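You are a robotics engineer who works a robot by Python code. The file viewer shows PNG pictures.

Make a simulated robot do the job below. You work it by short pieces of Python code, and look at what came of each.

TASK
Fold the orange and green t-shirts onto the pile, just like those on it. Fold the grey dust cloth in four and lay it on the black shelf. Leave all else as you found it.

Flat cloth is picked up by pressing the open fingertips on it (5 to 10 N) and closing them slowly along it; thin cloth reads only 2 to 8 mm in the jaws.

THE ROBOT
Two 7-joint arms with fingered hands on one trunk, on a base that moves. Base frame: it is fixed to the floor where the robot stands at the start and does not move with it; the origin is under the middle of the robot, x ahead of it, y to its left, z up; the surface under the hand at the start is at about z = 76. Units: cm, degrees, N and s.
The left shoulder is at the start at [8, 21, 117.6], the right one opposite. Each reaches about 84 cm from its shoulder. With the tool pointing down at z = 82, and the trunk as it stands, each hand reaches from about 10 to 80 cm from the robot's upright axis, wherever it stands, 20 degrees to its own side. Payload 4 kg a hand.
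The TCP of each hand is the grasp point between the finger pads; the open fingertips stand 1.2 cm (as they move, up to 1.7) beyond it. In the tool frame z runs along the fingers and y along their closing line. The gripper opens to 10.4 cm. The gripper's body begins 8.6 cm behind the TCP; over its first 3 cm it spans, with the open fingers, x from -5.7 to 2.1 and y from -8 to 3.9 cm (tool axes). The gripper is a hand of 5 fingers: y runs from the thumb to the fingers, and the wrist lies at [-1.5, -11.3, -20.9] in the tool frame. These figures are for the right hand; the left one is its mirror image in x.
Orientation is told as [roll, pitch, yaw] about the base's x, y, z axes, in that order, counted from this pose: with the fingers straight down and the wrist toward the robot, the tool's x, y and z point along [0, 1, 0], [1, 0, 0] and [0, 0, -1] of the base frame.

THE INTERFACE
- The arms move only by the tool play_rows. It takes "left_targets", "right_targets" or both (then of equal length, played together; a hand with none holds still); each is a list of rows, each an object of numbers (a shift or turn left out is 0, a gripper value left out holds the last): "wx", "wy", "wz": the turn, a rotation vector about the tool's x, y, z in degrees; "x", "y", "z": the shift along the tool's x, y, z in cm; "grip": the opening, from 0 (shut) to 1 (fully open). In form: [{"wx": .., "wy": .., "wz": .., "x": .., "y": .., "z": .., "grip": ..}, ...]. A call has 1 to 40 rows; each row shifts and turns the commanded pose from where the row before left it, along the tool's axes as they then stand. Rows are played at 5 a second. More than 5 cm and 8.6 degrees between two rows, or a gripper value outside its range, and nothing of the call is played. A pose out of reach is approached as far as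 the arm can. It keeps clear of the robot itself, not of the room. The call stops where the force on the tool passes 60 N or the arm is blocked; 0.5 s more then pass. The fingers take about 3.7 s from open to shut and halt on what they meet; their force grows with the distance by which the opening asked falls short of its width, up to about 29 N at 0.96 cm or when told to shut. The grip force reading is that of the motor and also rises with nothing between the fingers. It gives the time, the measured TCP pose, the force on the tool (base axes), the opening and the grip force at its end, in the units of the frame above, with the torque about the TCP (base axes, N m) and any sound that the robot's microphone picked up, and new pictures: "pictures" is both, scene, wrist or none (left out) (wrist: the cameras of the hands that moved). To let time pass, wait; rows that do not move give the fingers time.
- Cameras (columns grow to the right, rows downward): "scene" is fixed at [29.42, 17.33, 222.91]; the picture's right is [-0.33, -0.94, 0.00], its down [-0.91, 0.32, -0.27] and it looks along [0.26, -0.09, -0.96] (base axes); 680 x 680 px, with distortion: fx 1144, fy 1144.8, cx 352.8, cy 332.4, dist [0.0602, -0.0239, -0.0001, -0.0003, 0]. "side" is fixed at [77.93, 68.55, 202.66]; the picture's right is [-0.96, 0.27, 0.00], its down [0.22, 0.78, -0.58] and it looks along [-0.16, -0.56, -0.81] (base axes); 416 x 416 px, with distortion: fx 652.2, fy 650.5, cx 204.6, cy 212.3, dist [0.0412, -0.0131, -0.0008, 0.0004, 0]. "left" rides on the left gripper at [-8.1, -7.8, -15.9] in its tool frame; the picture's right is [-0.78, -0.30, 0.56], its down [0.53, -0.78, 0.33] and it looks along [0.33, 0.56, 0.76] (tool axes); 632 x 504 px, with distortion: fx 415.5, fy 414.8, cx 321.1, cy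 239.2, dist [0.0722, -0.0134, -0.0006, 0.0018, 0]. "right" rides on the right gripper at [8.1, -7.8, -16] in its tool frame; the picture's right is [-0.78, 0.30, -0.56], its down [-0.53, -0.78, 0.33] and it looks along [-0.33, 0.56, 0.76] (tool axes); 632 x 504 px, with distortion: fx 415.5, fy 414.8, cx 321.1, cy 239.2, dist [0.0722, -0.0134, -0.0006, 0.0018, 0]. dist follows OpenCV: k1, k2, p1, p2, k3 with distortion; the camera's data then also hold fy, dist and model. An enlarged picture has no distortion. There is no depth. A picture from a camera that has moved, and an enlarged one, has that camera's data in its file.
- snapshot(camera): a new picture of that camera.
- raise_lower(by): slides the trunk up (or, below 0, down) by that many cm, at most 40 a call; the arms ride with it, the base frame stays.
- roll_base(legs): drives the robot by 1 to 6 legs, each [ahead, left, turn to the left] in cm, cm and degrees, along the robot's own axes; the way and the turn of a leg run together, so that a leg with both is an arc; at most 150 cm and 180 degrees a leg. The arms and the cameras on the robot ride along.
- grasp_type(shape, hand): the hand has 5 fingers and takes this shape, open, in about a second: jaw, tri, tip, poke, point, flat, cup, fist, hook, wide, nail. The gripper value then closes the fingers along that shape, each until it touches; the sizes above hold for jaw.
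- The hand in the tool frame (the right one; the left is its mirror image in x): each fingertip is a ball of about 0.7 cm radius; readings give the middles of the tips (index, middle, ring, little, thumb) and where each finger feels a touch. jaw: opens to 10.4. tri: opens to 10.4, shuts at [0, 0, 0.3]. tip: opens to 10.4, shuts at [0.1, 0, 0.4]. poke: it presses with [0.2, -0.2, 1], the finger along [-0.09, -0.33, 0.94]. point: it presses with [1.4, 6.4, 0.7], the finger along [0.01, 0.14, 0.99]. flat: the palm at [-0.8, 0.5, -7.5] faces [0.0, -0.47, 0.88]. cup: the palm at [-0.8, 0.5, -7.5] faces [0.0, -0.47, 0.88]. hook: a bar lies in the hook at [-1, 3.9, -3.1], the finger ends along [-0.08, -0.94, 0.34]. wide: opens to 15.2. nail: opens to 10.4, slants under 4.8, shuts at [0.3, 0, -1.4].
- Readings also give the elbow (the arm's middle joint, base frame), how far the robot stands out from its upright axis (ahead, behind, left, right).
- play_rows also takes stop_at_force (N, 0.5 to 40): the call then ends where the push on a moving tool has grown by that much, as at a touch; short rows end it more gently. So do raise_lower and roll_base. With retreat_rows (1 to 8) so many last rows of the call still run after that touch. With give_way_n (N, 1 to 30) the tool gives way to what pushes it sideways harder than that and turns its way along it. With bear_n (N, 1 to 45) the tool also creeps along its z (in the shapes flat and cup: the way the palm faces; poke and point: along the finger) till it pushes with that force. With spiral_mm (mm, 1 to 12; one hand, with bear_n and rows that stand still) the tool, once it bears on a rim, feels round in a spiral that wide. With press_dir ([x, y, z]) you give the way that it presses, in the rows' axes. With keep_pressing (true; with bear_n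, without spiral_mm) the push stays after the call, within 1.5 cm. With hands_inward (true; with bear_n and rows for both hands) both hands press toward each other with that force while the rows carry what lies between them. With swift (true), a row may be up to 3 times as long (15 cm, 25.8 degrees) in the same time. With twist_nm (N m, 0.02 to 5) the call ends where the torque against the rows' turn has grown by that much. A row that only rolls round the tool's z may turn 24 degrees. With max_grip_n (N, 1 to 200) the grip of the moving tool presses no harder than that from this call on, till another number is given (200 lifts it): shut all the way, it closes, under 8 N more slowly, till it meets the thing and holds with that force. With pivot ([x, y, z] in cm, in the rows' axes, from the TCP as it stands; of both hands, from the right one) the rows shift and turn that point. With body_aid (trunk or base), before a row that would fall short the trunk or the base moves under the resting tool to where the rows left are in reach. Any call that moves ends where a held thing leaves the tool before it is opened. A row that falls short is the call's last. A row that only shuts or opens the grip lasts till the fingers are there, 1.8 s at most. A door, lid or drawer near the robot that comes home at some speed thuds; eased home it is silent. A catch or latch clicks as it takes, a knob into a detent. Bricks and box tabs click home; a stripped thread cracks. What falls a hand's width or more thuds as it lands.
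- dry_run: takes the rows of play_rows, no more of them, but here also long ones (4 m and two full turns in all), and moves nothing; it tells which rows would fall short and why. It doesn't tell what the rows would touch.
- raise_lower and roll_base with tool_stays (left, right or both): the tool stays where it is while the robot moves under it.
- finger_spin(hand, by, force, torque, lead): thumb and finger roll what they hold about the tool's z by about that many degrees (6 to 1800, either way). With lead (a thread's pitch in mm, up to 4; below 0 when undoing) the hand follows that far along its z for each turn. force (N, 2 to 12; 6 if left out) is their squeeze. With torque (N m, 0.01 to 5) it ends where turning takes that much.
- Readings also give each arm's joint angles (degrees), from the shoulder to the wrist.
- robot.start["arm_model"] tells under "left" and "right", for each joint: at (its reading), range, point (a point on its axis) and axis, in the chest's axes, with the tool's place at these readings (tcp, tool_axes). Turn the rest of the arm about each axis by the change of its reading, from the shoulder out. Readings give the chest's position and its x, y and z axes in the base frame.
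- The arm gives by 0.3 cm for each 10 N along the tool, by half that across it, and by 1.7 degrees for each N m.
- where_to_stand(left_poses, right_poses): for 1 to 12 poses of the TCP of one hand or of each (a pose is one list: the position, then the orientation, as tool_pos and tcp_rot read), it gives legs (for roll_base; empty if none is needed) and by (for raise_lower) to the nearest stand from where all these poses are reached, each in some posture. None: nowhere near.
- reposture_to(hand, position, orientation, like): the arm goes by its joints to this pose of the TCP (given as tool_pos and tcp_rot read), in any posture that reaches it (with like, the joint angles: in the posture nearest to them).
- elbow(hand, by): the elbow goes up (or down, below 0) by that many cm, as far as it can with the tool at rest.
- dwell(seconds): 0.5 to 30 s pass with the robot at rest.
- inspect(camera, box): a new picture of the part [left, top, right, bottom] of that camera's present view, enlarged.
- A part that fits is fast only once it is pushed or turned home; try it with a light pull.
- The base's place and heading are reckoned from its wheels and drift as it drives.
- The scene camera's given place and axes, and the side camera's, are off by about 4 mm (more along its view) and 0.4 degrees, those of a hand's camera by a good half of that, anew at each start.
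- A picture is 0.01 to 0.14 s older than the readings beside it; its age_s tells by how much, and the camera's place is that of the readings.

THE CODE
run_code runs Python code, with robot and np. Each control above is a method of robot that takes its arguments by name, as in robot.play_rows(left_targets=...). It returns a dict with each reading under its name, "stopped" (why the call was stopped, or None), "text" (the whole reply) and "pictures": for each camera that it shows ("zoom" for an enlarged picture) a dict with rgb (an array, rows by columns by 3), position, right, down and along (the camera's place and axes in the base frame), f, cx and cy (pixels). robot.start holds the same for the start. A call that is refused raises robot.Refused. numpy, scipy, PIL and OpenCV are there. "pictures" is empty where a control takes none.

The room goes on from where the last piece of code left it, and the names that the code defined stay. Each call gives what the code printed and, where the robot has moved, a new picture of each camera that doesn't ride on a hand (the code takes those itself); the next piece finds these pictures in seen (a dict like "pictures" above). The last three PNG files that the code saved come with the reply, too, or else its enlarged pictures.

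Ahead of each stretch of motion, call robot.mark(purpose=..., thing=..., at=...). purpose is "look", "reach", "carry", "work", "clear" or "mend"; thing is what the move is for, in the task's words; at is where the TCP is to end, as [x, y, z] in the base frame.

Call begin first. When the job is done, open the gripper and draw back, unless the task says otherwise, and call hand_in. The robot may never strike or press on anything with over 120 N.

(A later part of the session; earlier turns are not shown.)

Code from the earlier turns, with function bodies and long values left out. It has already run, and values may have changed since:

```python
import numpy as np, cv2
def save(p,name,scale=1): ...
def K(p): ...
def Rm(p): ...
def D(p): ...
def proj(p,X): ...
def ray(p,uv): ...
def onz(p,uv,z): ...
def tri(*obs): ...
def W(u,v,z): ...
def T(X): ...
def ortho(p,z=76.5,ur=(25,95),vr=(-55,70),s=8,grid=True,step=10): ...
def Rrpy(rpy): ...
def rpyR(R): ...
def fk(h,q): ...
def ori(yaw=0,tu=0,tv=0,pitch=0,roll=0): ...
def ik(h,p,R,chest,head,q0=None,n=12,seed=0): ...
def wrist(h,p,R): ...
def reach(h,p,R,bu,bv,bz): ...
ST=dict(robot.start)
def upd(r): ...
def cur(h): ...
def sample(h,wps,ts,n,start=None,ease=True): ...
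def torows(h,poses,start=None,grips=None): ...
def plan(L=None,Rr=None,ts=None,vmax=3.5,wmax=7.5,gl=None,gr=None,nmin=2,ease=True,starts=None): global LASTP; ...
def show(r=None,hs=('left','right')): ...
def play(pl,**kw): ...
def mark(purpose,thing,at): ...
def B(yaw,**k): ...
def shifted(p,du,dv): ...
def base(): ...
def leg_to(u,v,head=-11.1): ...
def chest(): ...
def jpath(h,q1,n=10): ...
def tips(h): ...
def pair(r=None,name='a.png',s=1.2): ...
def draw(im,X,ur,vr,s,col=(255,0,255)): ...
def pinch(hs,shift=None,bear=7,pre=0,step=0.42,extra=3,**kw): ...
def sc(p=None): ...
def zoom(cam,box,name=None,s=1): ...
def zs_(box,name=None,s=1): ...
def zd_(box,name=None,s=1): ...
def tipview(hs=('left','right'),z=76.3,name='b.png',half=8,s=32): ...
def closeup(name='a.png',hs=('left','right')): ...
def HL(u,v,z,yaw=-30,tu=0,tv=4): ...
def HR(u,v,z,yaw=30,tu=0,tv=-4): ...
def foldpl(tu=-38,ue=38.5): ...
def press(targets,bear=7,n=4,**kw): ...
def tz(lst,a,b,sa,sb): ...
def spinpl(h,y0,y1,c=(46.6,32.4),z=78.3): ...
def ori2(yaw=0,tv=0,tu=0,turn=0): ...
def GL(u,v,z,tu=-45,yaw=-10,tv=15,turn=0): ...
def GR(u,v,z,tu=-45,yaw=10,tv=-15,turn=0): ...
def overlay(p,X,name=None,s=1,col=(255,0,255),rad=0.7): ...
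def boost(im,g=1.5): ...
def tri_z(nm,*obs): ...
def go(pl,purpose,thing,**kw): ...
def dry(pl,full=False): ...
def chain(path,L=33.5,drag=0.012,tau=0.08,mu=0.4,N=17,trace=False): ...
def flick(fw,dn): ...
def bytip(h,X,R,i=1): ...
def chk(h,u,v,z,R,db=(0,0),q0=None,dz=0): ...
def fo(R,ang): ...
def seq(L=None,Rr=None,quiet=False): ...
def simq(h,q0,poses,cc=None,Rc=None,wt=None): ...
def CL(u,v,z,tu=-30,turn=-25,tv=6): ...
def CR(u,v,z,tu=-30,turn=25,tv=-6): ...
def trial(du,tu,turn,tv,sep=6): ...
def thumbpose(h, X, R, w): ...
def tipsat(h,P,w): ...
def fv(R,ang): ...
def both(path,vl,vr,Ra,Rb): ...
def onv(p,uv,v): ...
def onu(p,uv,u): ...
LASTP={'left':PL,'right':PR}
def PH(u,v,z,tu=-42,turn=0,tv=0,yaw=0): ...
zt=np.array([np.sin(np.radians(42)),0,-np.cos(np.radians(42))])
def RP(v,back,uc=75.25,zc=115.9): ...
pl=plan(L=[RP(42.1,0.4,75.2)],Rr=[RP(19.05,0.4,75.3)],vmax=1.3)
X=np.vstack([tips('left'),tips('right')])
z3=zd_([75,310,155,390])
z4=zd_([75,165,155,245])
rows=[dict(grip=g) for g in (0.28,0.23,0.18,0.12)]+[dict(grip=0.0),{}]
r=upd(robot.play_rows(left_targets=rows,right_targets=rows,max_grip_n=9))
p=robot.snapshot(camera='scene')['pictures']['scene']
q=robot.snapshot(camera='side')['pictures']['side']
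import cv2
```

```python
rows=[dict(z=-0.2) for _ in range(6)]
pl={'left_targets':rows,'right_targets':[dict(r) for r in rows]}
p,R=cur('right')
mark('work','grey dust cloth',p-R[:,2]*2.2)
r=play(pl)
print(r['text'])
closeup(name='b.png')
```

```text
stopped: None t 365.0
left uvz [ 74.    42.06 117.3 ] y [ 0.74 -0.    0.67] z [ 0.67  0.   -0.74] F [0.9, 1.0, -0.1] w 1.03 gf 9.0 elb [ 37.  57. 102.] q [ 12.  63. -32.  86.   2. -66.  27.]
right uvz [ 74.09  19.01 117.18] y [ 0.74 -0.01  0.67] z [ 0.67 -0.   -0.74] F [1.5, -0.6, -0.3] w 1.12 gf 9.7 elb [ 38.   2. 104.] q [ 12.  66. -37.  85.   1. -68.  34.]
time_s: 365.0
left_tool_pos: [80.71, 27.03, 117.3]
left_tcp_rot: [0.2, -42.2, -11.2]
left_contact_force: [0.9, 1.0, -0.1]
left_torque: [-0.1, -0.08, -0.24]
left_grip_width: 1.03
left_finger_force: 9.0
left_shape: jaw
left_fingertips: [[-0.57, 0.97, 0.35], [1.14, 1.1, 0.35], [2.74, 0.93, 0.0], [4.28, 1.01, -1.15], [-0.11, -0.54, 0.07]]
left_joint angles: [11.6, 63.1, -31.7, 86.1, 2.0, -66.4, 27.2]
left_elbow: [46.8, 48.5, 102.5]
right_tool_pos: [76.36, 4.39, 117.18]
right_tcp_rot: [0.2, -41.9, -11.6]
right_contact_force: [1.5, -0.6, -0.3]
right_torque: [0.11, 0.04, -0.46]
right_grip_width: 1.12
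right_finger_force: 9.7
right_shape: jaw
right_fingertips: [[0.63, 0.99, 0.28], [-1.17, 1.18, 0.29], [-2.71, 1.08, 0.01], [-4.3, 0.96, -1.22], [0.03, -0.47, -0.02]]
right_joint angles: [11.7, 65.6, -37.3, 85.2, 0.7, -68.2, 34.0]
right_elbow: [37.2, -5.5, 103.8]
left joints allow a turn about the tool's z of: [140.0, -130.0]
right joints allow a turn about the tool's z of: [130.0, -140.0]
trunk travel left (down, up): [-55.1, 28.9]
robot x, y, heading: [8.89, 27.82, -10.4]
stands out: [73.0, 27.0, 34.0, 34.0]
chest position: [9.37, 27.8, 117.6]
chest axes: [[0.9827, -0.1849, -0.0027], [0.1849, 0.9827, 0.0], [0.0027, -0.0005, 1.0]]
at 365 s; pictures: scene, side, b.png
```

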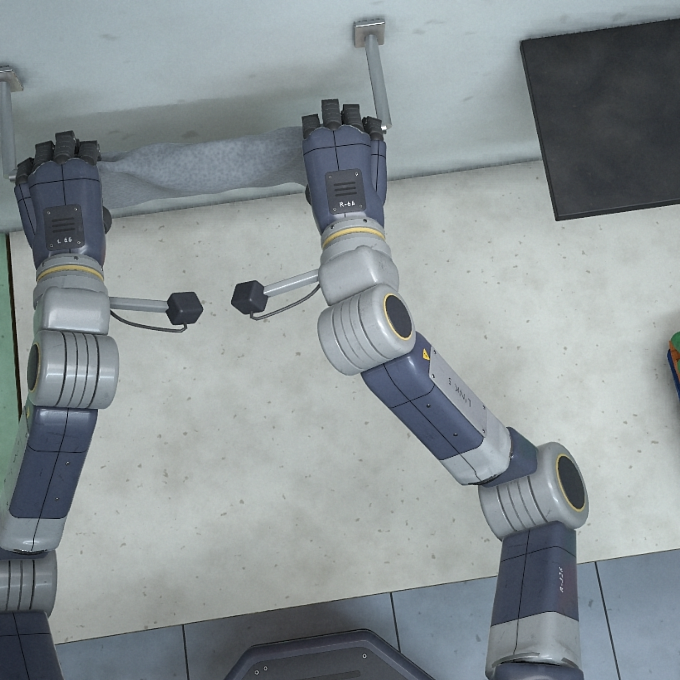

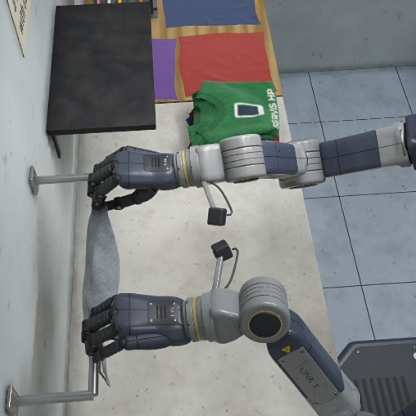

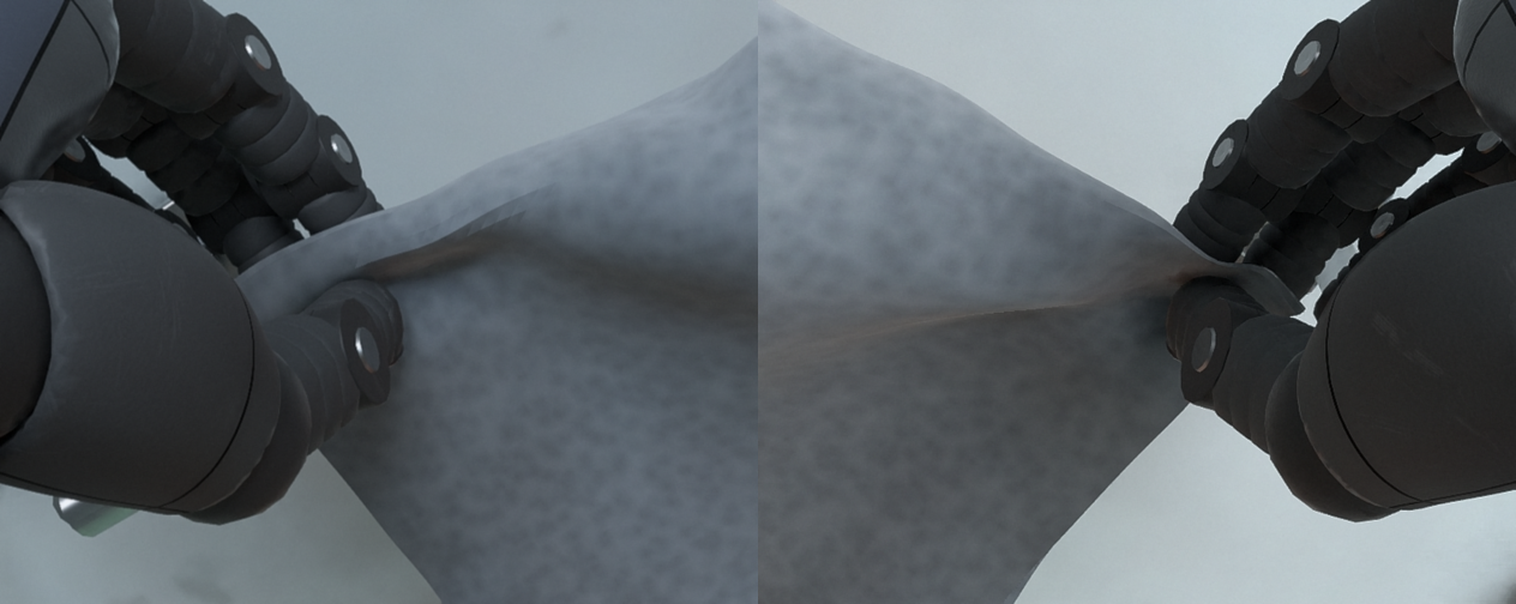

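```python
def PAIR(uc,vc,z,turn,tu,half=11.53,tv=0,yaw=0):
    a=np.radians(turn); l=np.array([-np.sin(a),np.cos(a)])
    L=(W(uc+half*l[0],vc+half*l[1],z),ori2(-yaw,tv,tu,turn)); R=(W(uc-half*l[0],vc-half*l[1],z),ori2(yaw,-tv,tu,turn))
    return L,R
def fw(turn): a=np.radians(turn); return np.array([np.cos(a),np.sin(a)])
c=np.array([54,9.]); f=fw(-45)
e=c-f*6.7   # fold line at the end
s=c+f*6.0
wps=[PAIR(70,30.5,122,0,-42),PAIR(61,30,124,0,-42),PAIR(58,20,110,-22,-42),PAIR(*s,93,-45,-42),PAIR(*(c+f*2),86,-45,-45),PAIR(*(e+f*2),80.5,-45,-50),PAIR(*e,78.3,-45,-50)]
print([ (np.round(T(a[0]),1),np.round(T(b[0]),1)) for a,b in wps])
seq([w[0] for w in wps],[w[1] for w in wps])
```

```text
[(array([ 70.,  42., 122.]), array([ 70.,  19., 122.])), (array([ 61. ,  41.5, 124. ]), array([ 61. ,  18.5, 124. ])), (array([ 62.3,  30.7, 110. ]), array([ 53.7,   9.3, 110. ])), (array([66.4, 12.9, 93. ]), array([50.1, -3.4, 93. ])), (array([63.6, 15.7, 86. ]), array([47.3, -0.6, 86. ])), (array([58.8, 20.5, 80.5]), array([42.5,  4.2, 80.5])), (array([57.4, 21.9, 78.3]), array([41.1,  5.6, 78.3]))]
every row is in reach
at 366 s; pictures: scene, side
```

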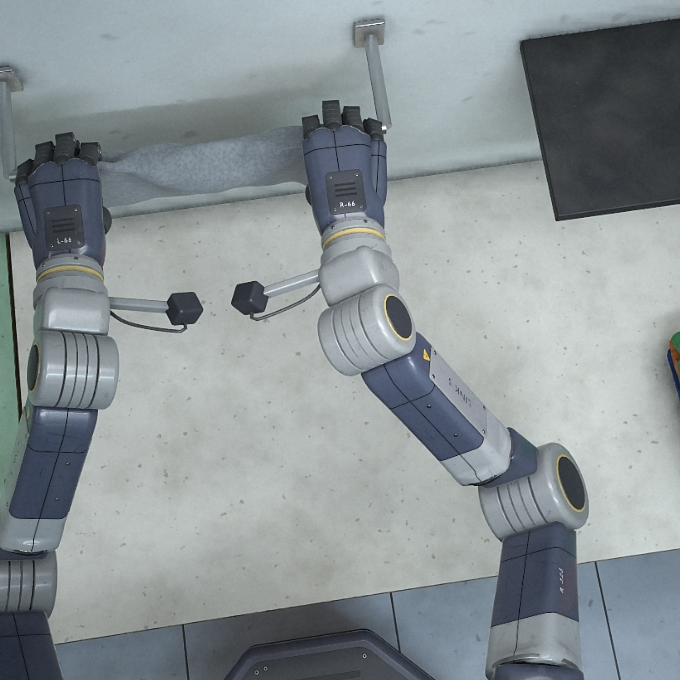

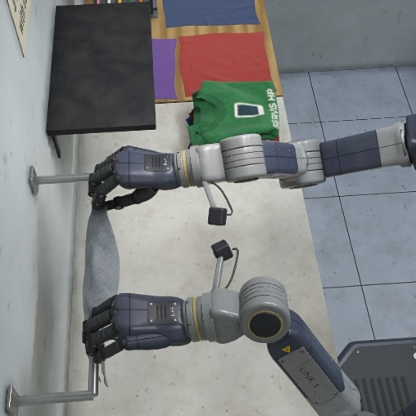

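```python
wps=[PAIR(70,30.53,121.5,0,-42),PAIR(60.5,29.5,123.5,0,-42),PAIR(57,20,110,-22,-42),PAIR(*s,93,-45,-42)]
pl=plan([w[0] for w in wps],[w[1] for w in wps],ts=[0.17,0.36,0.66,1.0],vmax=3.0,wmax=6)
r=go(pl,'carry','grey dust cloth',max_grip_n=12)
pair(name='a.png')
```

```text
32 rows: every row is in reach
stopped: None t 373.5
left uvz [66.41 13.03 92.82] y [ 0.53 -0.53  0.66] z [ 0.47 -0.47 -0.75] F [0.6, 0.0, -0.8] w 0.56 gf 12.5 elb [32. 52. 96.] q [  1.  46. -53.  67.  29. -18.   6.]
right uvz [50.27 -3.36 92.93] y [ 0.53 -0.53  0.67] z [ 0.48 -0.47 -0.75] F [-0.2, -0.1, -1.3] w 0.5 gf 12.2 elb [10. -4. 90.] q [  92.   22. -114.  119.  -54.  -81.   70.]
at 374 s; pictures: scene, side, a.png
```

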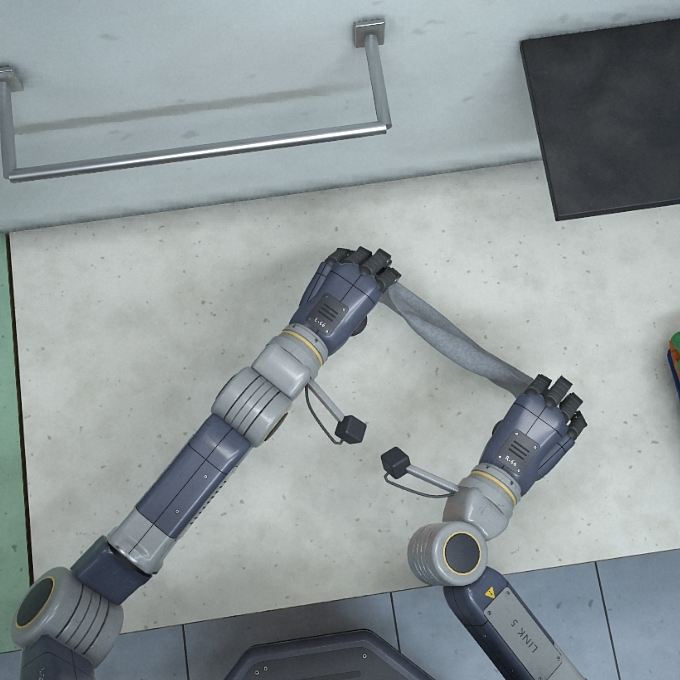

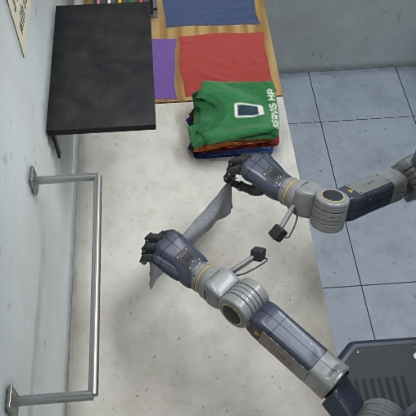

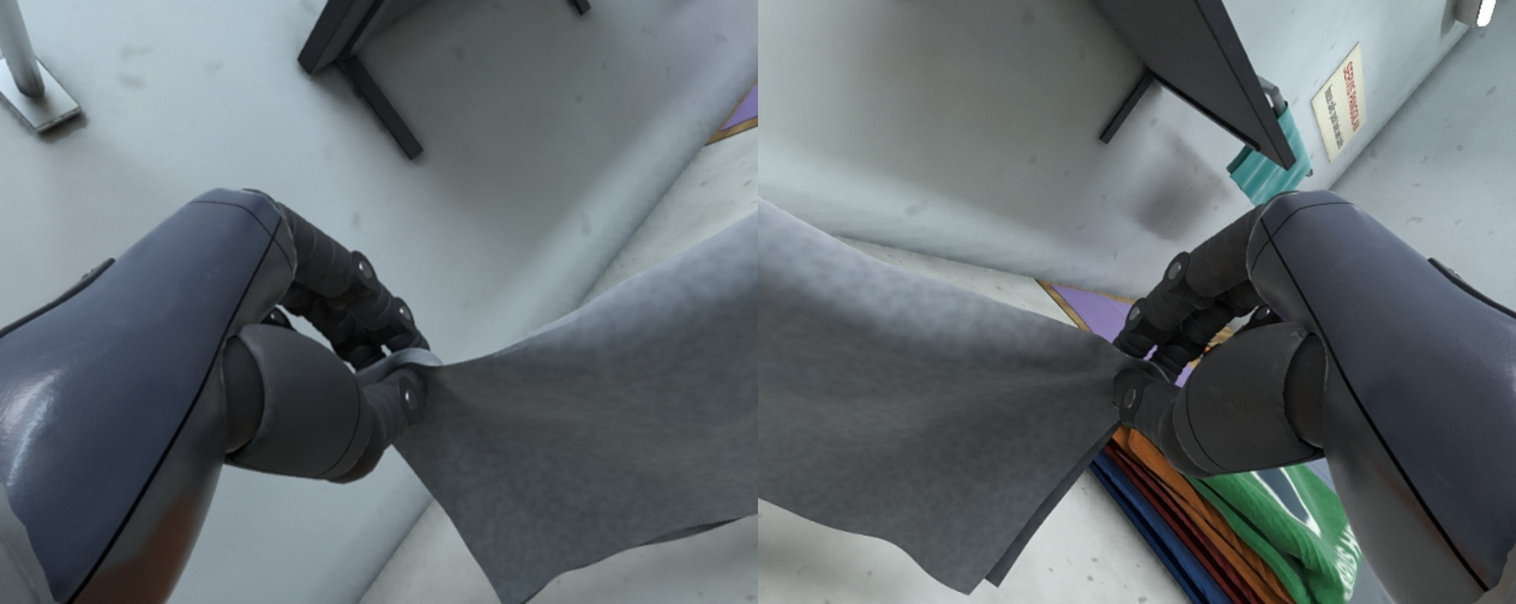

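```python
wps=[PAIR(*(c+f*4.6),88.6,-45,-43),PAIR(*(c+f*0.0),83.8,-45,-46),PAIR(*(c-f*4.6),79.9,-45,-49),PAIR(*(c-f*8.0),78.2,-45,-50)]
pl=plan([w[0] for w in wps],[w[1] for w in wps],vmax=1.6,wmax=5)
r=go(pl,'work','grey dust cloth')
pair(name='a.png')
for h in ('left','right'): print(np.round([T(x) for x in tips(h)],2))
```

```text
18 rows: right hand would fall short: row 17, 18 (row 17: joint 3, 6 at its end (1 is at the shoulder); short by 0.4 cm and 0.0 degrees; another posture of the arm reaches the last pose; with body_aid the robot looks for a place from which the rows are in reach)
Traceback (most recent call last):
  File "code175", line 4, in <module>
    r=go(pl,'work','grey dust cloth')
  File "code72", line 5, in go
    if 'every row' not in r['text']: raise RuntimeError('not in reach')
                                     ^^^^^^^^^^^^^^^^^^^^^^^^^^^^^^^^^^
RuntimeError: not in reach
at 374 s; pictures: scene, side
```

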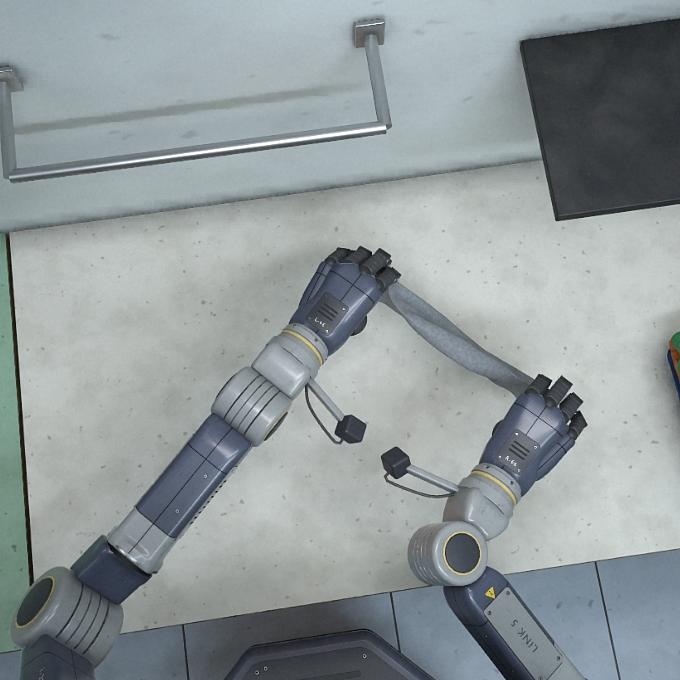

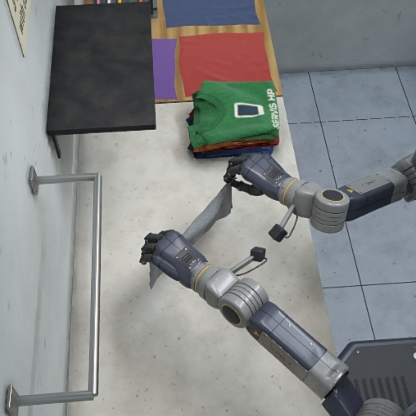

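```python
def drape(c,turn=-45,tu=-50,z=78.2):
    f=fw(turn)
    return [PAIR(*(c+f*4.6),88.6,turn,-43),PAIR(*(c+f*0.0),83.8,turn,(tu-42)/2),PAIR(*(c-f*4.6),79.9,turn,tu+1),PAIR(*(c-f*8.0),z,turn,tu)]
def wd(c,turn=-45,tu=-50):
    f=fw(turn)
    return [PAIR(*(c-f*8.0),79.0,turn,tu),PAIR(*(c-f*11.5),79.6,turn,tu),PAIR(*(c-f*12.5),83,turn,tu+5)]
for cc in [(56,8),(57,7),(58,8),(56,5),(58,5)]:
  for turn in (-45,-42):
    for tu in (-50,-46):
        w=drape(np.array(cc,float),turn,tu)+wd(np.array(cc,float),turn,tu)
        t=seq([x[0] for x in w],[x[1] for x in w],quiet=True); print(cc,turn,tu,t[:140])
```

```text
(56, 8) -45 -50 right hand would fall short: row 6, 7 (row 6: joint 3, 6 at its end (1 is at the shoulder); short by 1.3 cm and 0.0 degrees; another posture
(56, 8) -45 -46 right hand would fall short: row 6, 7 (row 6: joint 3, 6 at its end (1 is at the shoulder); short by 0.8 cm and 0.0 degrees; another posture
(56, 8) -42 -50 right hand would fall short: row 6, 7 (row 6: joint 3, 6 at its end (1 is at the shoulder); short by 2.4 cm and 0.0 degrees; another posture
(56, 8) -42 -46 right hand would fall short: row 6, 7 (row 6: joint 3, 6 at its end (1 is at the shoulder); short by 1.7 cm and 0.0 degrees; another posture
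(57, 7) -45 -50 right hand would fall short: row 7 (row 7: joint 3, 6 at its end (1 is at the shoulder); short by 2.4 cm and 3.0 degrees; another posture of
(57, 7) -45 -46 every row is in reach
(57, 7) -42 -50 right hand would fall short: row 6, 7 (row 6: joint 3, 6 at its end (1 is at the shoulder); short by 1.2 cm and 0.0 degrees; another posture
(57, 7) -42 -46 right hand would fall short: row 6 (row 6: joint 3, 6 at its end (1 is at the shoulder); short by 0.4 cm and 0.0 degrees; another posture of
(58, 8) -45 -50 every row is in reach
(58, 8) -45 -46 every row is in reach
(58, 8) -42 -50 every row is in reach
(58, 8) -42 -46 every row is in reach
(56, 5) -45 -50 right hand would fall short: row 6, 7 (row 6: joint 3, 6 at its end (1 is at the shoulder); short by 2.5 cm and 0.0 degrees; another posture
(56, 5) -45 -46 right hand would fall short: row 6, 7 (row 6: joint 3, 6 at its end (1 is at the shoulder); short by 1.8 cm and 0.0 degrees; another posture
(56, 5) -42 -50 right hand would fall short: row 4, 5, 6, 7 (row 4: joint 3, 6 at its end (1 is at the shoulder); short by 1.1 cm and 0.0 degrees; another p
(56, 5) -42 -46 right hand would fall short: row 6, 7 (row 6: joint 3, 6 at its end (1 is at the shoulder); short by 3.6 cm and 0.0 degrees; another posture
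(58, 5) -45 -50 every row is in reach
(58, 5) -45 -46 every row is in reach
(58, 5) -42 -50 right hand would fall short: row 6 (row 6: joint 3, 6 at its end (1 is at the shoulder); short by 0.5 cm and 0.0 degrees; another posture of
(58, 5) -42 -46 every row is in reach
at 374 s; pictures: scene, side
```

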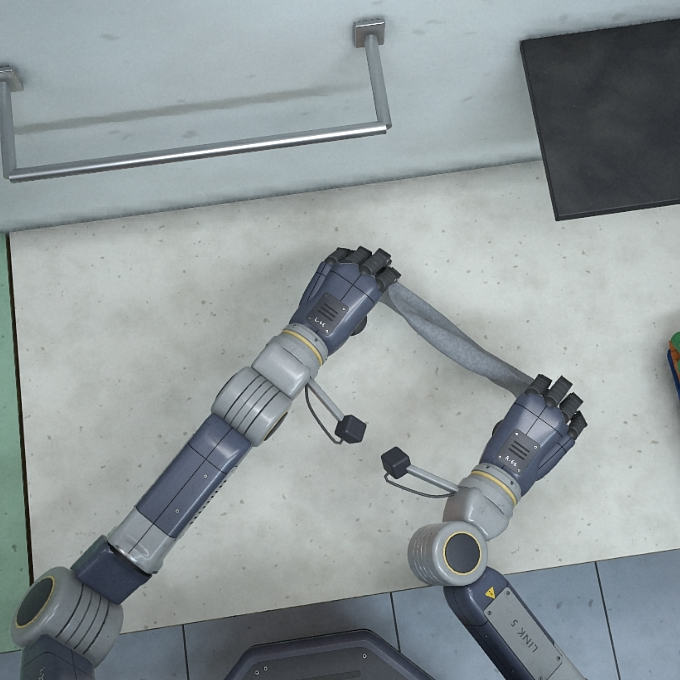

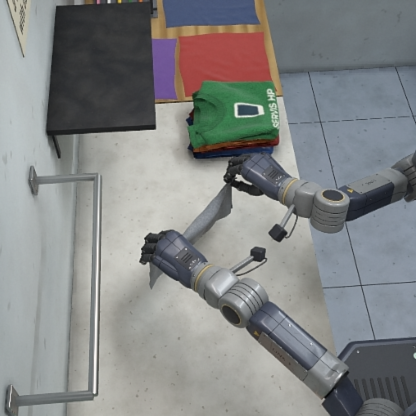

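```python
c=np.array([58,8.]); f=fw(-45)
wps=[PAIR(*(c+f*5.4+np.array([-0.6,0])),90.8,-45,-42)]+drape(c,-45,-48)
pl=plan([w[0] for w in wps],[w[1] for w in wps],vmax=1.6,wmax=5)
r=go(pl,'work','grey dust cloth')
pair(name='a.png')
for h in ('left','right'): print(np.round([T(x) for x in tips(h)],2))
```

```text
19 rows: every row is in reach
stopped: None t 378.5
left uvz [60.54 21.72 78.11] y [ 0.47 -0.47  0.74] z [ 0.52 -0.53 -0.67] F [1.6, 0.1, -0.5] w 0.56 gf 11.7 elb [26. 60. 93.] q [ 28.  35. -89.  63.  36.  16.   2.]
right uvz [44.19  5.44 78.21] y [ 0.47 -0.47  0.74] z [ 0.52 -0.53 -0.67] F [0.1, -0.4, 0.4] w 0.5 gf 12.3 elb [12. -5. 90.] q [  83.   22. -144.   92.  -68. -103.  108.]
[[60.74 20.46 78.68]
 [61.85 21.94 78.55]
 [62.6  23.39 78.35]
 [63.3  25.03 79.47]
 [60.34 21.86 77.72]]
[[45.31  5.27 78.6 ]
 [43.99  4.02 78.75]
 [42.44  3.39 78.63]
 [40.82  2.83 79.46]
 [44.    5.61 77.85]]
at 379 s; pictures: scene, side, a.png
```

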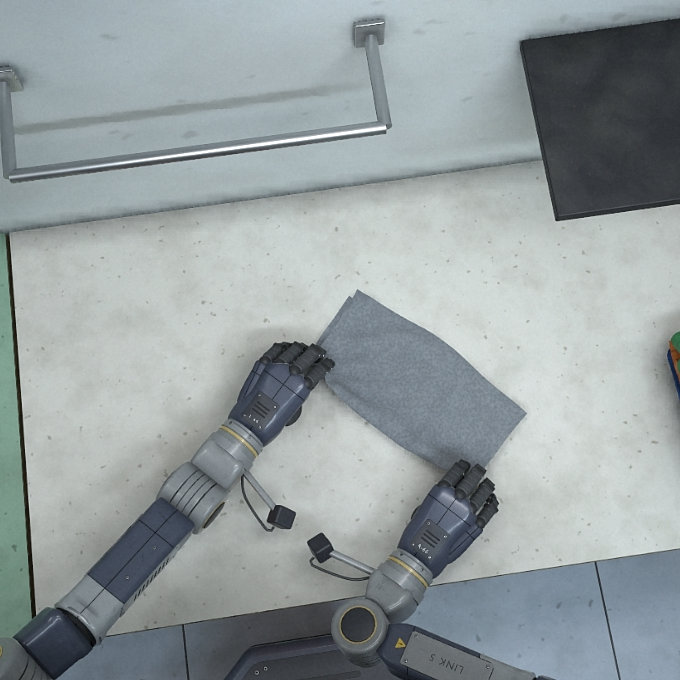

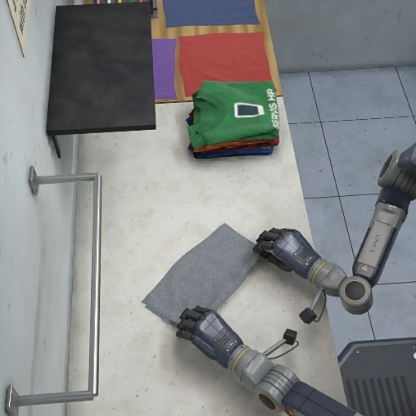

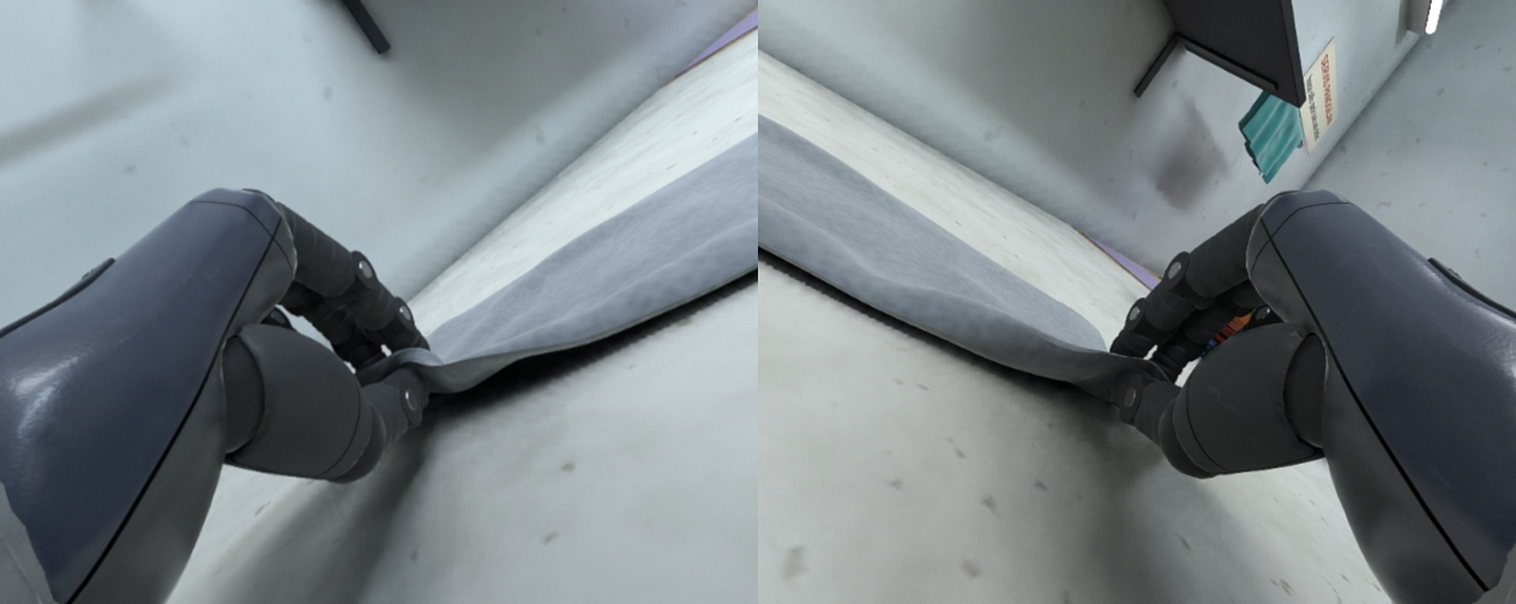

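```python
def P2(uc,vc,z,turn,tu=0,half=4.8,yaw=30,tv=4):
    return PAIR(uc,vc,z,turn,tu,half,tv,yaw)
# check convention against HL/HR
print(np.abs(P2(50,0,80,0)[0][1]-HL(50,0,80)[1]).max(), np.abs(P2(50,0,80,0)[1][1]-HR(50,0,80)[1]).max())
cc0,Rc0=chest()
def chest_at(u,v,zc):
    b,hd=base(); return cc0+(W(u,v,0)-b)+np.array([0,0,zc-cc0[2]])
cS=np.array([56.5,9.4])
for (bu,bv,zc) in [(7,-12,117.6),(7,-12,125),(7,-6,125),(9,-8,125),(9,-14,128)]:
    print('stand',bu,bv,zc)
    for hi,h in enumerate(('left','right')):
        q=np.array(ST[h+'_joint angles'])
        pre=PAIR(52,12,90,0,-15,11.5,4,15)[hi]
        q,_=simq(h,q,[pre])
        for k in np.linspace(0,1,6)[1:]:
            q,P=simq(h,q,[pre],cc=chest_at(3.4+(bu-3.4)*k,29+(bv-29)*k,117.6+(zc-117.6)*k),Rc=Rc0)
        out=[('drv',q,P)]
        for nm,po in [('pinch',P2(*cS,77.3,45)),('hang',P2(54,7,93,45)),('mid',P2(56,-10,118,10,-25)),('start',P2(80,-18,124,0,-35)),('end',P2(70.5,-18,112.5,0,-48))]:
            q,P=simq(h,q,[po[hi]],cc=chest_at(bu,bv,zc),Rc=Rc0); out.append((nm,q,P))
        for nm,q,P in out: print('  ',h,nm,np.round(q),'elb',np.round(P[1]),'wr',np.round(P[2]),'d',round(float(np.linalg.norm(P[2]-P[0]))))
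print({h:[j['range'] for j in ST['arm_model'][h]['joints']] if 'joints' in ST['arm_model'][h] else ST['arm_model'][h].keys() for h in ('left','right')})
```

```text
0.0 0.0
stand 7 -12 117.6
   left drv [ 52.  16. -11. 109.  44. -89. -43.] elb [19. 14. 88.] wr [ 36.  29. 107.] d 31
   left pinch [ 34.  -1. -27. 106.  -2. -67.   9.] elb [13.  9. 88.] wr [41. 12. 98.] d 33
   left hang [  28.   19.  -29.  126.    1. -104.   19.] elb [22. 14. 89.] wr [ 38.  10. 113.] d 24
   left mid [   3.   69.  -25.  116.   20. -117.   16.] elb [ 42.  12. 105.] wr [ 37.   0. 133.] d 28
   left start [ -5.  85. -25.  56.  24. -65.  -6.] elb [ 45.   7. 113.] wr [ 61.  -5. 135.] d 51
   left end [  2.  50. -33.  96.   4. -58.   3.] elb [37. 11. 97.] wr [ 49.  -5. 119.] d 37
   right drv [  -2.   79. -103.   98.   24.  -81.   97.] elb [ 45. -34. 112.] wr [ 36.  -5. 107.] d 36
   right pinch [-10.  70. -97.  38. 111. -38. -40.] elb [ 43. -30. 108.] wr [59. -6. 98.] d 55
   right hang [   2.   90. -100.   65.  109.  -44.  -18.] elb [ 45. -36. 118.] wr [ 57.  -9. 113.] d 48
   right mid [ 53. 134. -82. 110.  91. -30.  41.] elb [ 27. -52. 138.] wr [ 42. -26. 133.] d 31
   right start [ 32. 117. -93.  63.  96. -31.   6.] elb [ 37. -49. 131.] wr [ 61. -31. 135.] d 49
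   right end [ 49.  92. -88. 103.  18. -35.  57.] elb [ 34. -57. 119.] wr [ 49. -31. 119.] d 34
stand 7 -12 125
   left drv [ 50.   8.  -8. 102.  44. -79. -54.] elb [16. 11. 95.] wr [ 36.  29. 107.] d 35
   left pinch [ 35.  -4. -26.  94.  -3. -52.   7.] elb [11.  7. 95.] wr [41. 12. 98.] d 38
   left hang [ 31.   3. -30. 121.  -4. -85.  14.] elb [14. 10. 95.] wr [ 38.  10. 113.] d 26
   left mid [   7.   53.  -32.  123.   13. -107.   15.] elb [ 37.  13. 106.] wr [ 37.   0. 133.] d 25
   left start [ -2.  74. -29.  63.  22. -60.  -3.] elb [ 43.   9. 115.] wr [ 61.  -5. 135.] d 49
   left end [  4.  39. -36.  95.  -2. -47.   4.] elb [ 32.  12. 101.] wr [ 49.  -5. 119.] d 37
   right drv [  -1.   65. -104.   91.   10.  -77.   96.] elb [ 43. -34. 113.] wr [ 36.  -5. 107.] d 39
   right pinch [ -32.   72. -187.   20.   61.   37.   96.] elb [ 40. -17. 118.] wr [59. -6. 98.] d 58
   right hang [ -31.  107. -183.   61.   64.   35.   87.] elb [ 39. -18. 136.] wr [ 57.  -9. 113.] d 50
   right mid [ -11.  163. -176.  116.  126.   20.   31.] elb [ 22. -32. 154.] wr [ 42. -26. 133.] d 28
   right start [   0.  138. -177.   70.   92.   17.   65.] elb [ 34. -33. 149.] wr [ 61. -31. 135.] d 47
   right end [  -9.  131. -189.  102.  159.   56.   -3.] elb [ 36. -29. 146.] wr [ 49. -31. 119.] d 35
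stand 7 -6 125
   left drv [ 44.   1. -11. 109.  39. -74. -48.] elb [14. 14. 95.] wr [ 36.  29. 107.] d 32
   left pinch [ 31.  -5. -35.  95. -13. -53.  23.] elb [11. 14. 95.] wr [41. 12. 98.] d 38
   left hang [ 26.   5. -41. 120. -12. -88.  28.] elb [15. 17. 95.] wr [ 38.  10. 113.] d 27
   left mid [  -1.   57.  -38.  117.    7. -107.   24.] elb [ 39.  16. 107.] wr [ 37.   0. 133.] d 28
   left start [ -9.  78. -33.  56.  19. -57.   4.] elb [ 44.  12. 117.] wr [ 61.  -5. 135.] d 51
   left end [ -2.  45. -42.  89. -11. -49.  17.] elb [ 35.  16. 103.] wr [ 49.  -5. 119.] d 40
   right drv [  12.   64. -109.  101.    6.  -76.   94.] elb [ 41. -35. 112.] wr [ 36.  -5. 107.] d 35
   right pinch [ -20.   78. -166.   35.   44.   31.   85.] elb [ 43. -17. 121.] wr [59. -6. 98.] d 56
   right hang [ -14.  109. -165.   70.   45.   28.   85.] elb [ 42. -20. 137.] wr [ 57.  -9. 113.] d 47
   right mid [  59.  138. -101.  118.   56.   -8.   71.] elb [ 24. -45. 148.] wr [ 42. -26. 133.] d 28
   right start [  25.  133. -145.   69.   55.   12.   79.] elb [ 34. -37. 147.] wr [ 61. -31. 135.] d 47
   right end [ 59.  79. -93. 102.   6. -23.  54.] elb [ 29. -53. 119.] wr [ 49. -31. 119.] d 35
stand 9 -8 125
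   left drv [ 46.  -0.  -6. 110.  42. -77. -52.] elb [15. 12. 95.] wr [ 36.  29. 107.] d 31
   left pinch [ 36. -10. -33.  98. -10. -51.  14.] elb [11. 10. 96.] wr [41. 12. 98.] d 36
   left hang [ 32.  -1. -40. 124. -12. -86.  21.] elb [15. 13. 95.] wr [ 38.  10. 113.] d 25
   left mid [   2.   56.  -38.  123.    9. -110.   23.] elb [ 41.  15. 107.] wr [ 37.   0. 133.] d 25
   left start [ -5.  75. -33.  65.  19. -61.   4.] elb [ 45.  12. 116.] wr [ 61.  -5. 135.] d 49
   left end [  2.  41. -43.  95.  -9. -51.  15.] elb [ 35.  15. 102.] wr [ 49.  -5. 119.] d 37
   right drv [   8.   62. -107.  100.    5.  -80.   95.] elb [ 43. -34. 111.] wr [ 36.  -5. 107.] d 35
   right pinch [ -23.   79. -168.   39.   50.   28.   83.] elb [ 45. -18. 121.] wr [59. -6. 98.] d 55
   right hang [ -18.  111. -166.   72.   51.   25.   83.] elb [ 43. -21. 137.] wr [ 57.  -9. 113.] d 46
   right mid [ 58. 137. -96. 121.  55. -15.  74.] elb [ 26. -47. 147.] wr [ 42. -26. 133.] d 26
   right start [  28.  135. -139.   76.   61.    7.   73.] elb [ 34. -39. 147.] wr [ 61. -31. 135.] d 45
   right end [ 59.  80. -95. 107.   2. -29.  60.] elb [ 31. -55. 120.] wr [ 49. -31. 119.] d 33
stand 9 -14 128
   left drv [ 50.   6.  -2.  98.  47. -79. -63.] elb [18.  8. 98.] wr [ 36.  29. 107.] d 36
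   left pinch [ 38.  -8. -23.  92.   2. -46.  -2.] elb [12.  4. 99.] wr [41. 12. 98.] d 39
   left hang [ 36.  -5. -27. 121.  -3. -77.   6.] elb [13.  5. 98.] wr [ 38.  10. 113.] d 26
   left mid [  12.   43.  -34.  130.   11. -105.   12.] elb [ 36.  12. 105.] wr [ 37.   0. 133.] d 22
   left start [  2.  67. -29.  72.  22. -61.  -3.] elb [ 44.   9. 115.] wr [ 61.  -5. 135.] d 46
   left end [  8.  31. -38. 100.  -2. -43.   0.] elb [ 31.  10. 101.] wr [ 49.  -5. 119.] d 36
   right drv [  -6.   58. -102.   86.    4.  -78.   96.] elb [ 43. -34. 112.] wr [ 36.  -5. 107.] d 41
   right pinch [ -35.   65. -188.   11.   59.   36.  102.] elb [ 40. -19. 117.] wr [59. -6. 98.] d 59
   right hang [ -33.  103. -179.   61.   65.   29.   84.] elb [ 41. -19. 137.] wr [ 57.  -9. 113.] d 50
   right mid [ -22.  160. -183.  120.  148.   24.   14.] elb [ 25. -32. 157.] wr [ 42. -26. 133.] d 27
   right start [  -1.  138. -175.   77.  117.   16.   39.] elb [ 36. -35. 152.] wr [ 61. -31. 135.] d 44
   right end [ -16.  127. -191.  105.  166.   63.   -5.] elb [ 39. -28. 148.] wr [ 49. -31. 119.] d 33
{'left': dict_keys(['at', 'range', 'point', 'axis', 'slides', 'tcp', 'tool_axes']), 'right': dict_keys(['at', 'range', 'point', 'axis', 'slides', 'tcp', 'tool_axes'])}
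at 379 s; pictures: none, as the robot has not moved
```

```python
print({h:np.round(ST['arm_model'][h]['range']).tolist() for h in ('left','right')})
e=c-f*8.0
w_rel=[PAIR(*e,78.45,-45,-48),PAIR(*e,78.7,-45,-48),PAIR(*e,78.85,-45,-48),PAIR(*e,78.9,-45,-48),PAIR(*e,78.9,-45,-48)]
st={'left':w_rel[-1][0],'right':w_rel[-1][1]}
wl=[PAIR(*(e-f*2.0),79.0,-45,-48)[0],PAIR(*(e-f*3.6),80.0,-45,-47)[0],PAIR(*(e-f*3.8+np.array([0.5,-0.5])),84.5,-42,-38)[0],HL(52,22,89,yaw=-22,tu=-12)]
wr=[PAIR(*(e-f*2.0),79.0,-45,-48)[1],PAIR(*(e-f*3.6),80.0,-45,-47)[1],PAIR(*(e-f*3.8+np.array([1.5,-1.5])),84.5,-38,-38)[1],HR(51,0,89,yaw=15,tu=-12)]
pl2=plan(wl,wr,ts=[0.16,0.3,0.52,1],vmax=2.6,wmax=7,starts=st)
PS={h:[w[i] for w in w_rel]+LASTP[h] for i,h in enumerate(('left','right'))}
LASTP=PS
pl={h+'_targets':torows(h,PS[h],None,{0:0.27}) for h in PS}
r=dry(pl)
```

```text
{'left': [[-107.0, 107.0], [-66.0, 124.0], [-147.0, 147.0], [2.0, 147.0], [-164.0, 164.0], [-115.0, 115.0], [-172.0, 172.0]], 'right': [[-107.0, 107.0], [-66.0, 124.0], [-147.0, 147.0], [2.0, 147.0], [-164.0, 164.0], [-115.0, 115.0], [-172.0, 172.0]]}
27 rows: every row is in reach
at 379 s; pictures: scene, side
```

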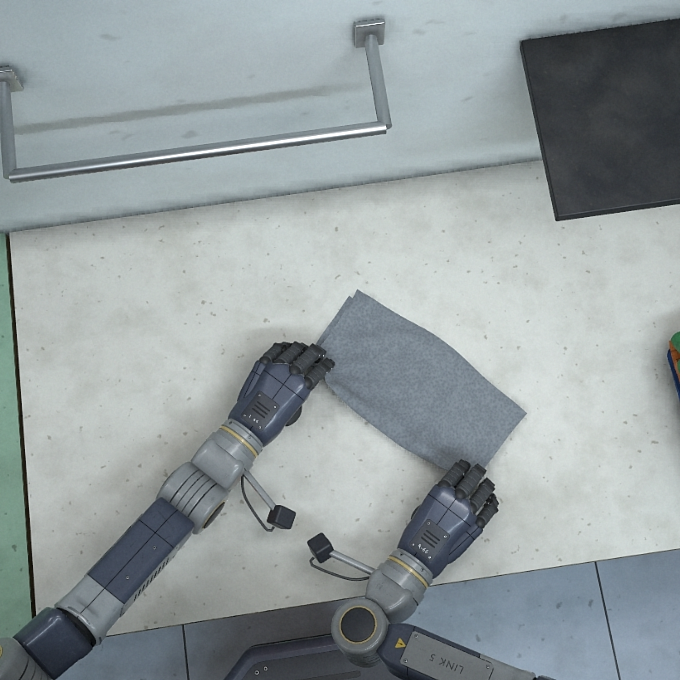

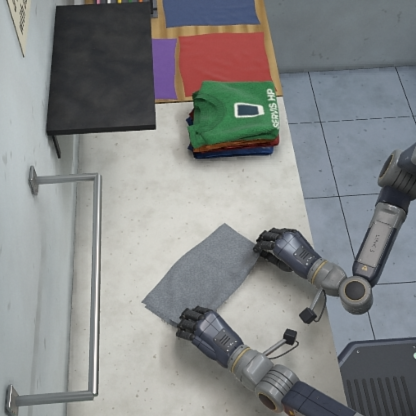

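```python
r=go(pl,'clear','grey dust cloth')
pair(name='a.png')
```

```text
27 rows: every row is in reach
stopped: None t 384.3
left uvz [52.06 22.04 89.13] y [ 0.9  -0.37  0.22] z [ 0.21 -0.07 -0.98] F [1.6, 0.6, -1.0] w 2.75 gf 0.1 elb [27. 53. 92.] q [  4.  34. -58. 101.   0. -78.  37.]
right uvz [51.09 -0.03 88.99] y [0.94 0.26 0.22] z [ 0.21  0.07 -0.97] F [0.0, -0.8, 0.0] w 2.77 gf 0.1 elb [ 16. -21. 124.] q [  78.  100. -123.  112.   25.  -15.   72.]
at 384 s; pictures: scene, side, a.png
```

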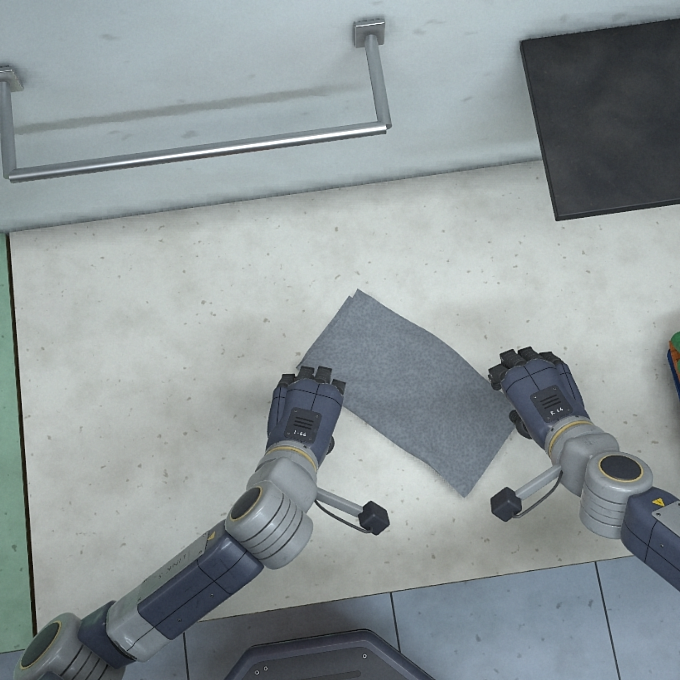

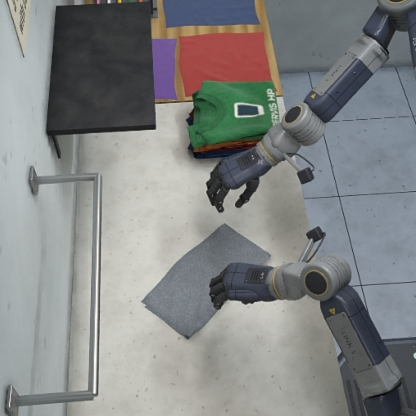

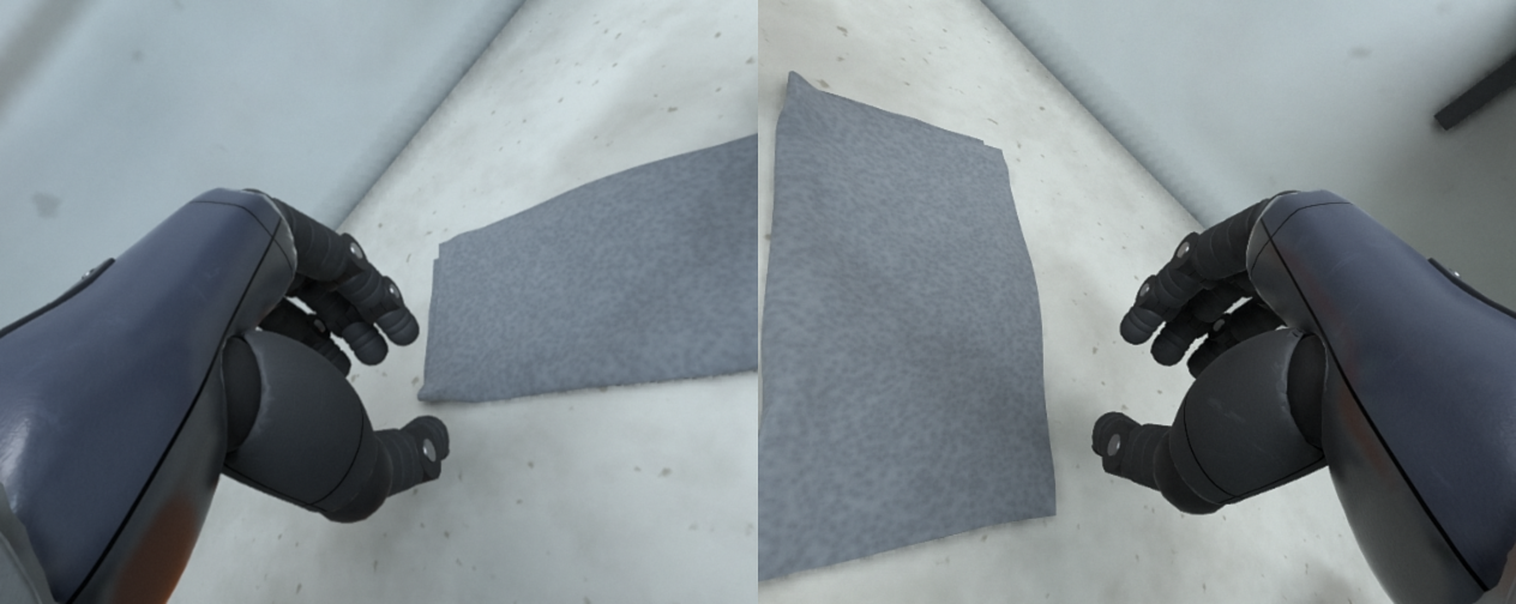

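```python
a=robot.snapshot(camera='left')['pictures']['left']; b=robot.snapshot(camera='right')['pictures']['right']
ps=zs_([270,260,550,540]); pd=zd_([120,200,290,370])
ur,vr=(38,76),(-8,28)
ims=[ortho(p,76.3,ur,vr,20,step=2) for p in (ps,pd)]
save(np.hstack(ims),'a.png')
ims=[ortho(p,76.3,ur,vr,20,step=2) for p in (a,b)]
save(np.hstack(ims),'b.png')
def rpy_pose(X,R): return [float(x) for x in X]+[float(x) for x in rpyR(R)]
Ls=[P2(*cS,77.3,45)[0],P2(54,7,93,45)[0]]; Rs=[P2(*cS,77.3,45)[1],P2(54,7,93,45)[1]]
print(rpyR(cur('left')[1]), ST['left_tcp_rot'])
r=robot.where_to_stand(left_poses=[rpy_pose(*x) for x in Ls],right_poses=[rpy_pose(*x) for x in Rs]); print(r['text'])
```

```text
[  0.7 -12.6 -33.2] [0.7, -12.6, -33.2]
legs: [[7.5, 0.0, 0.0]]
by: 0.0
at 384 s; pictures: scene, side, a.png, b.png
```

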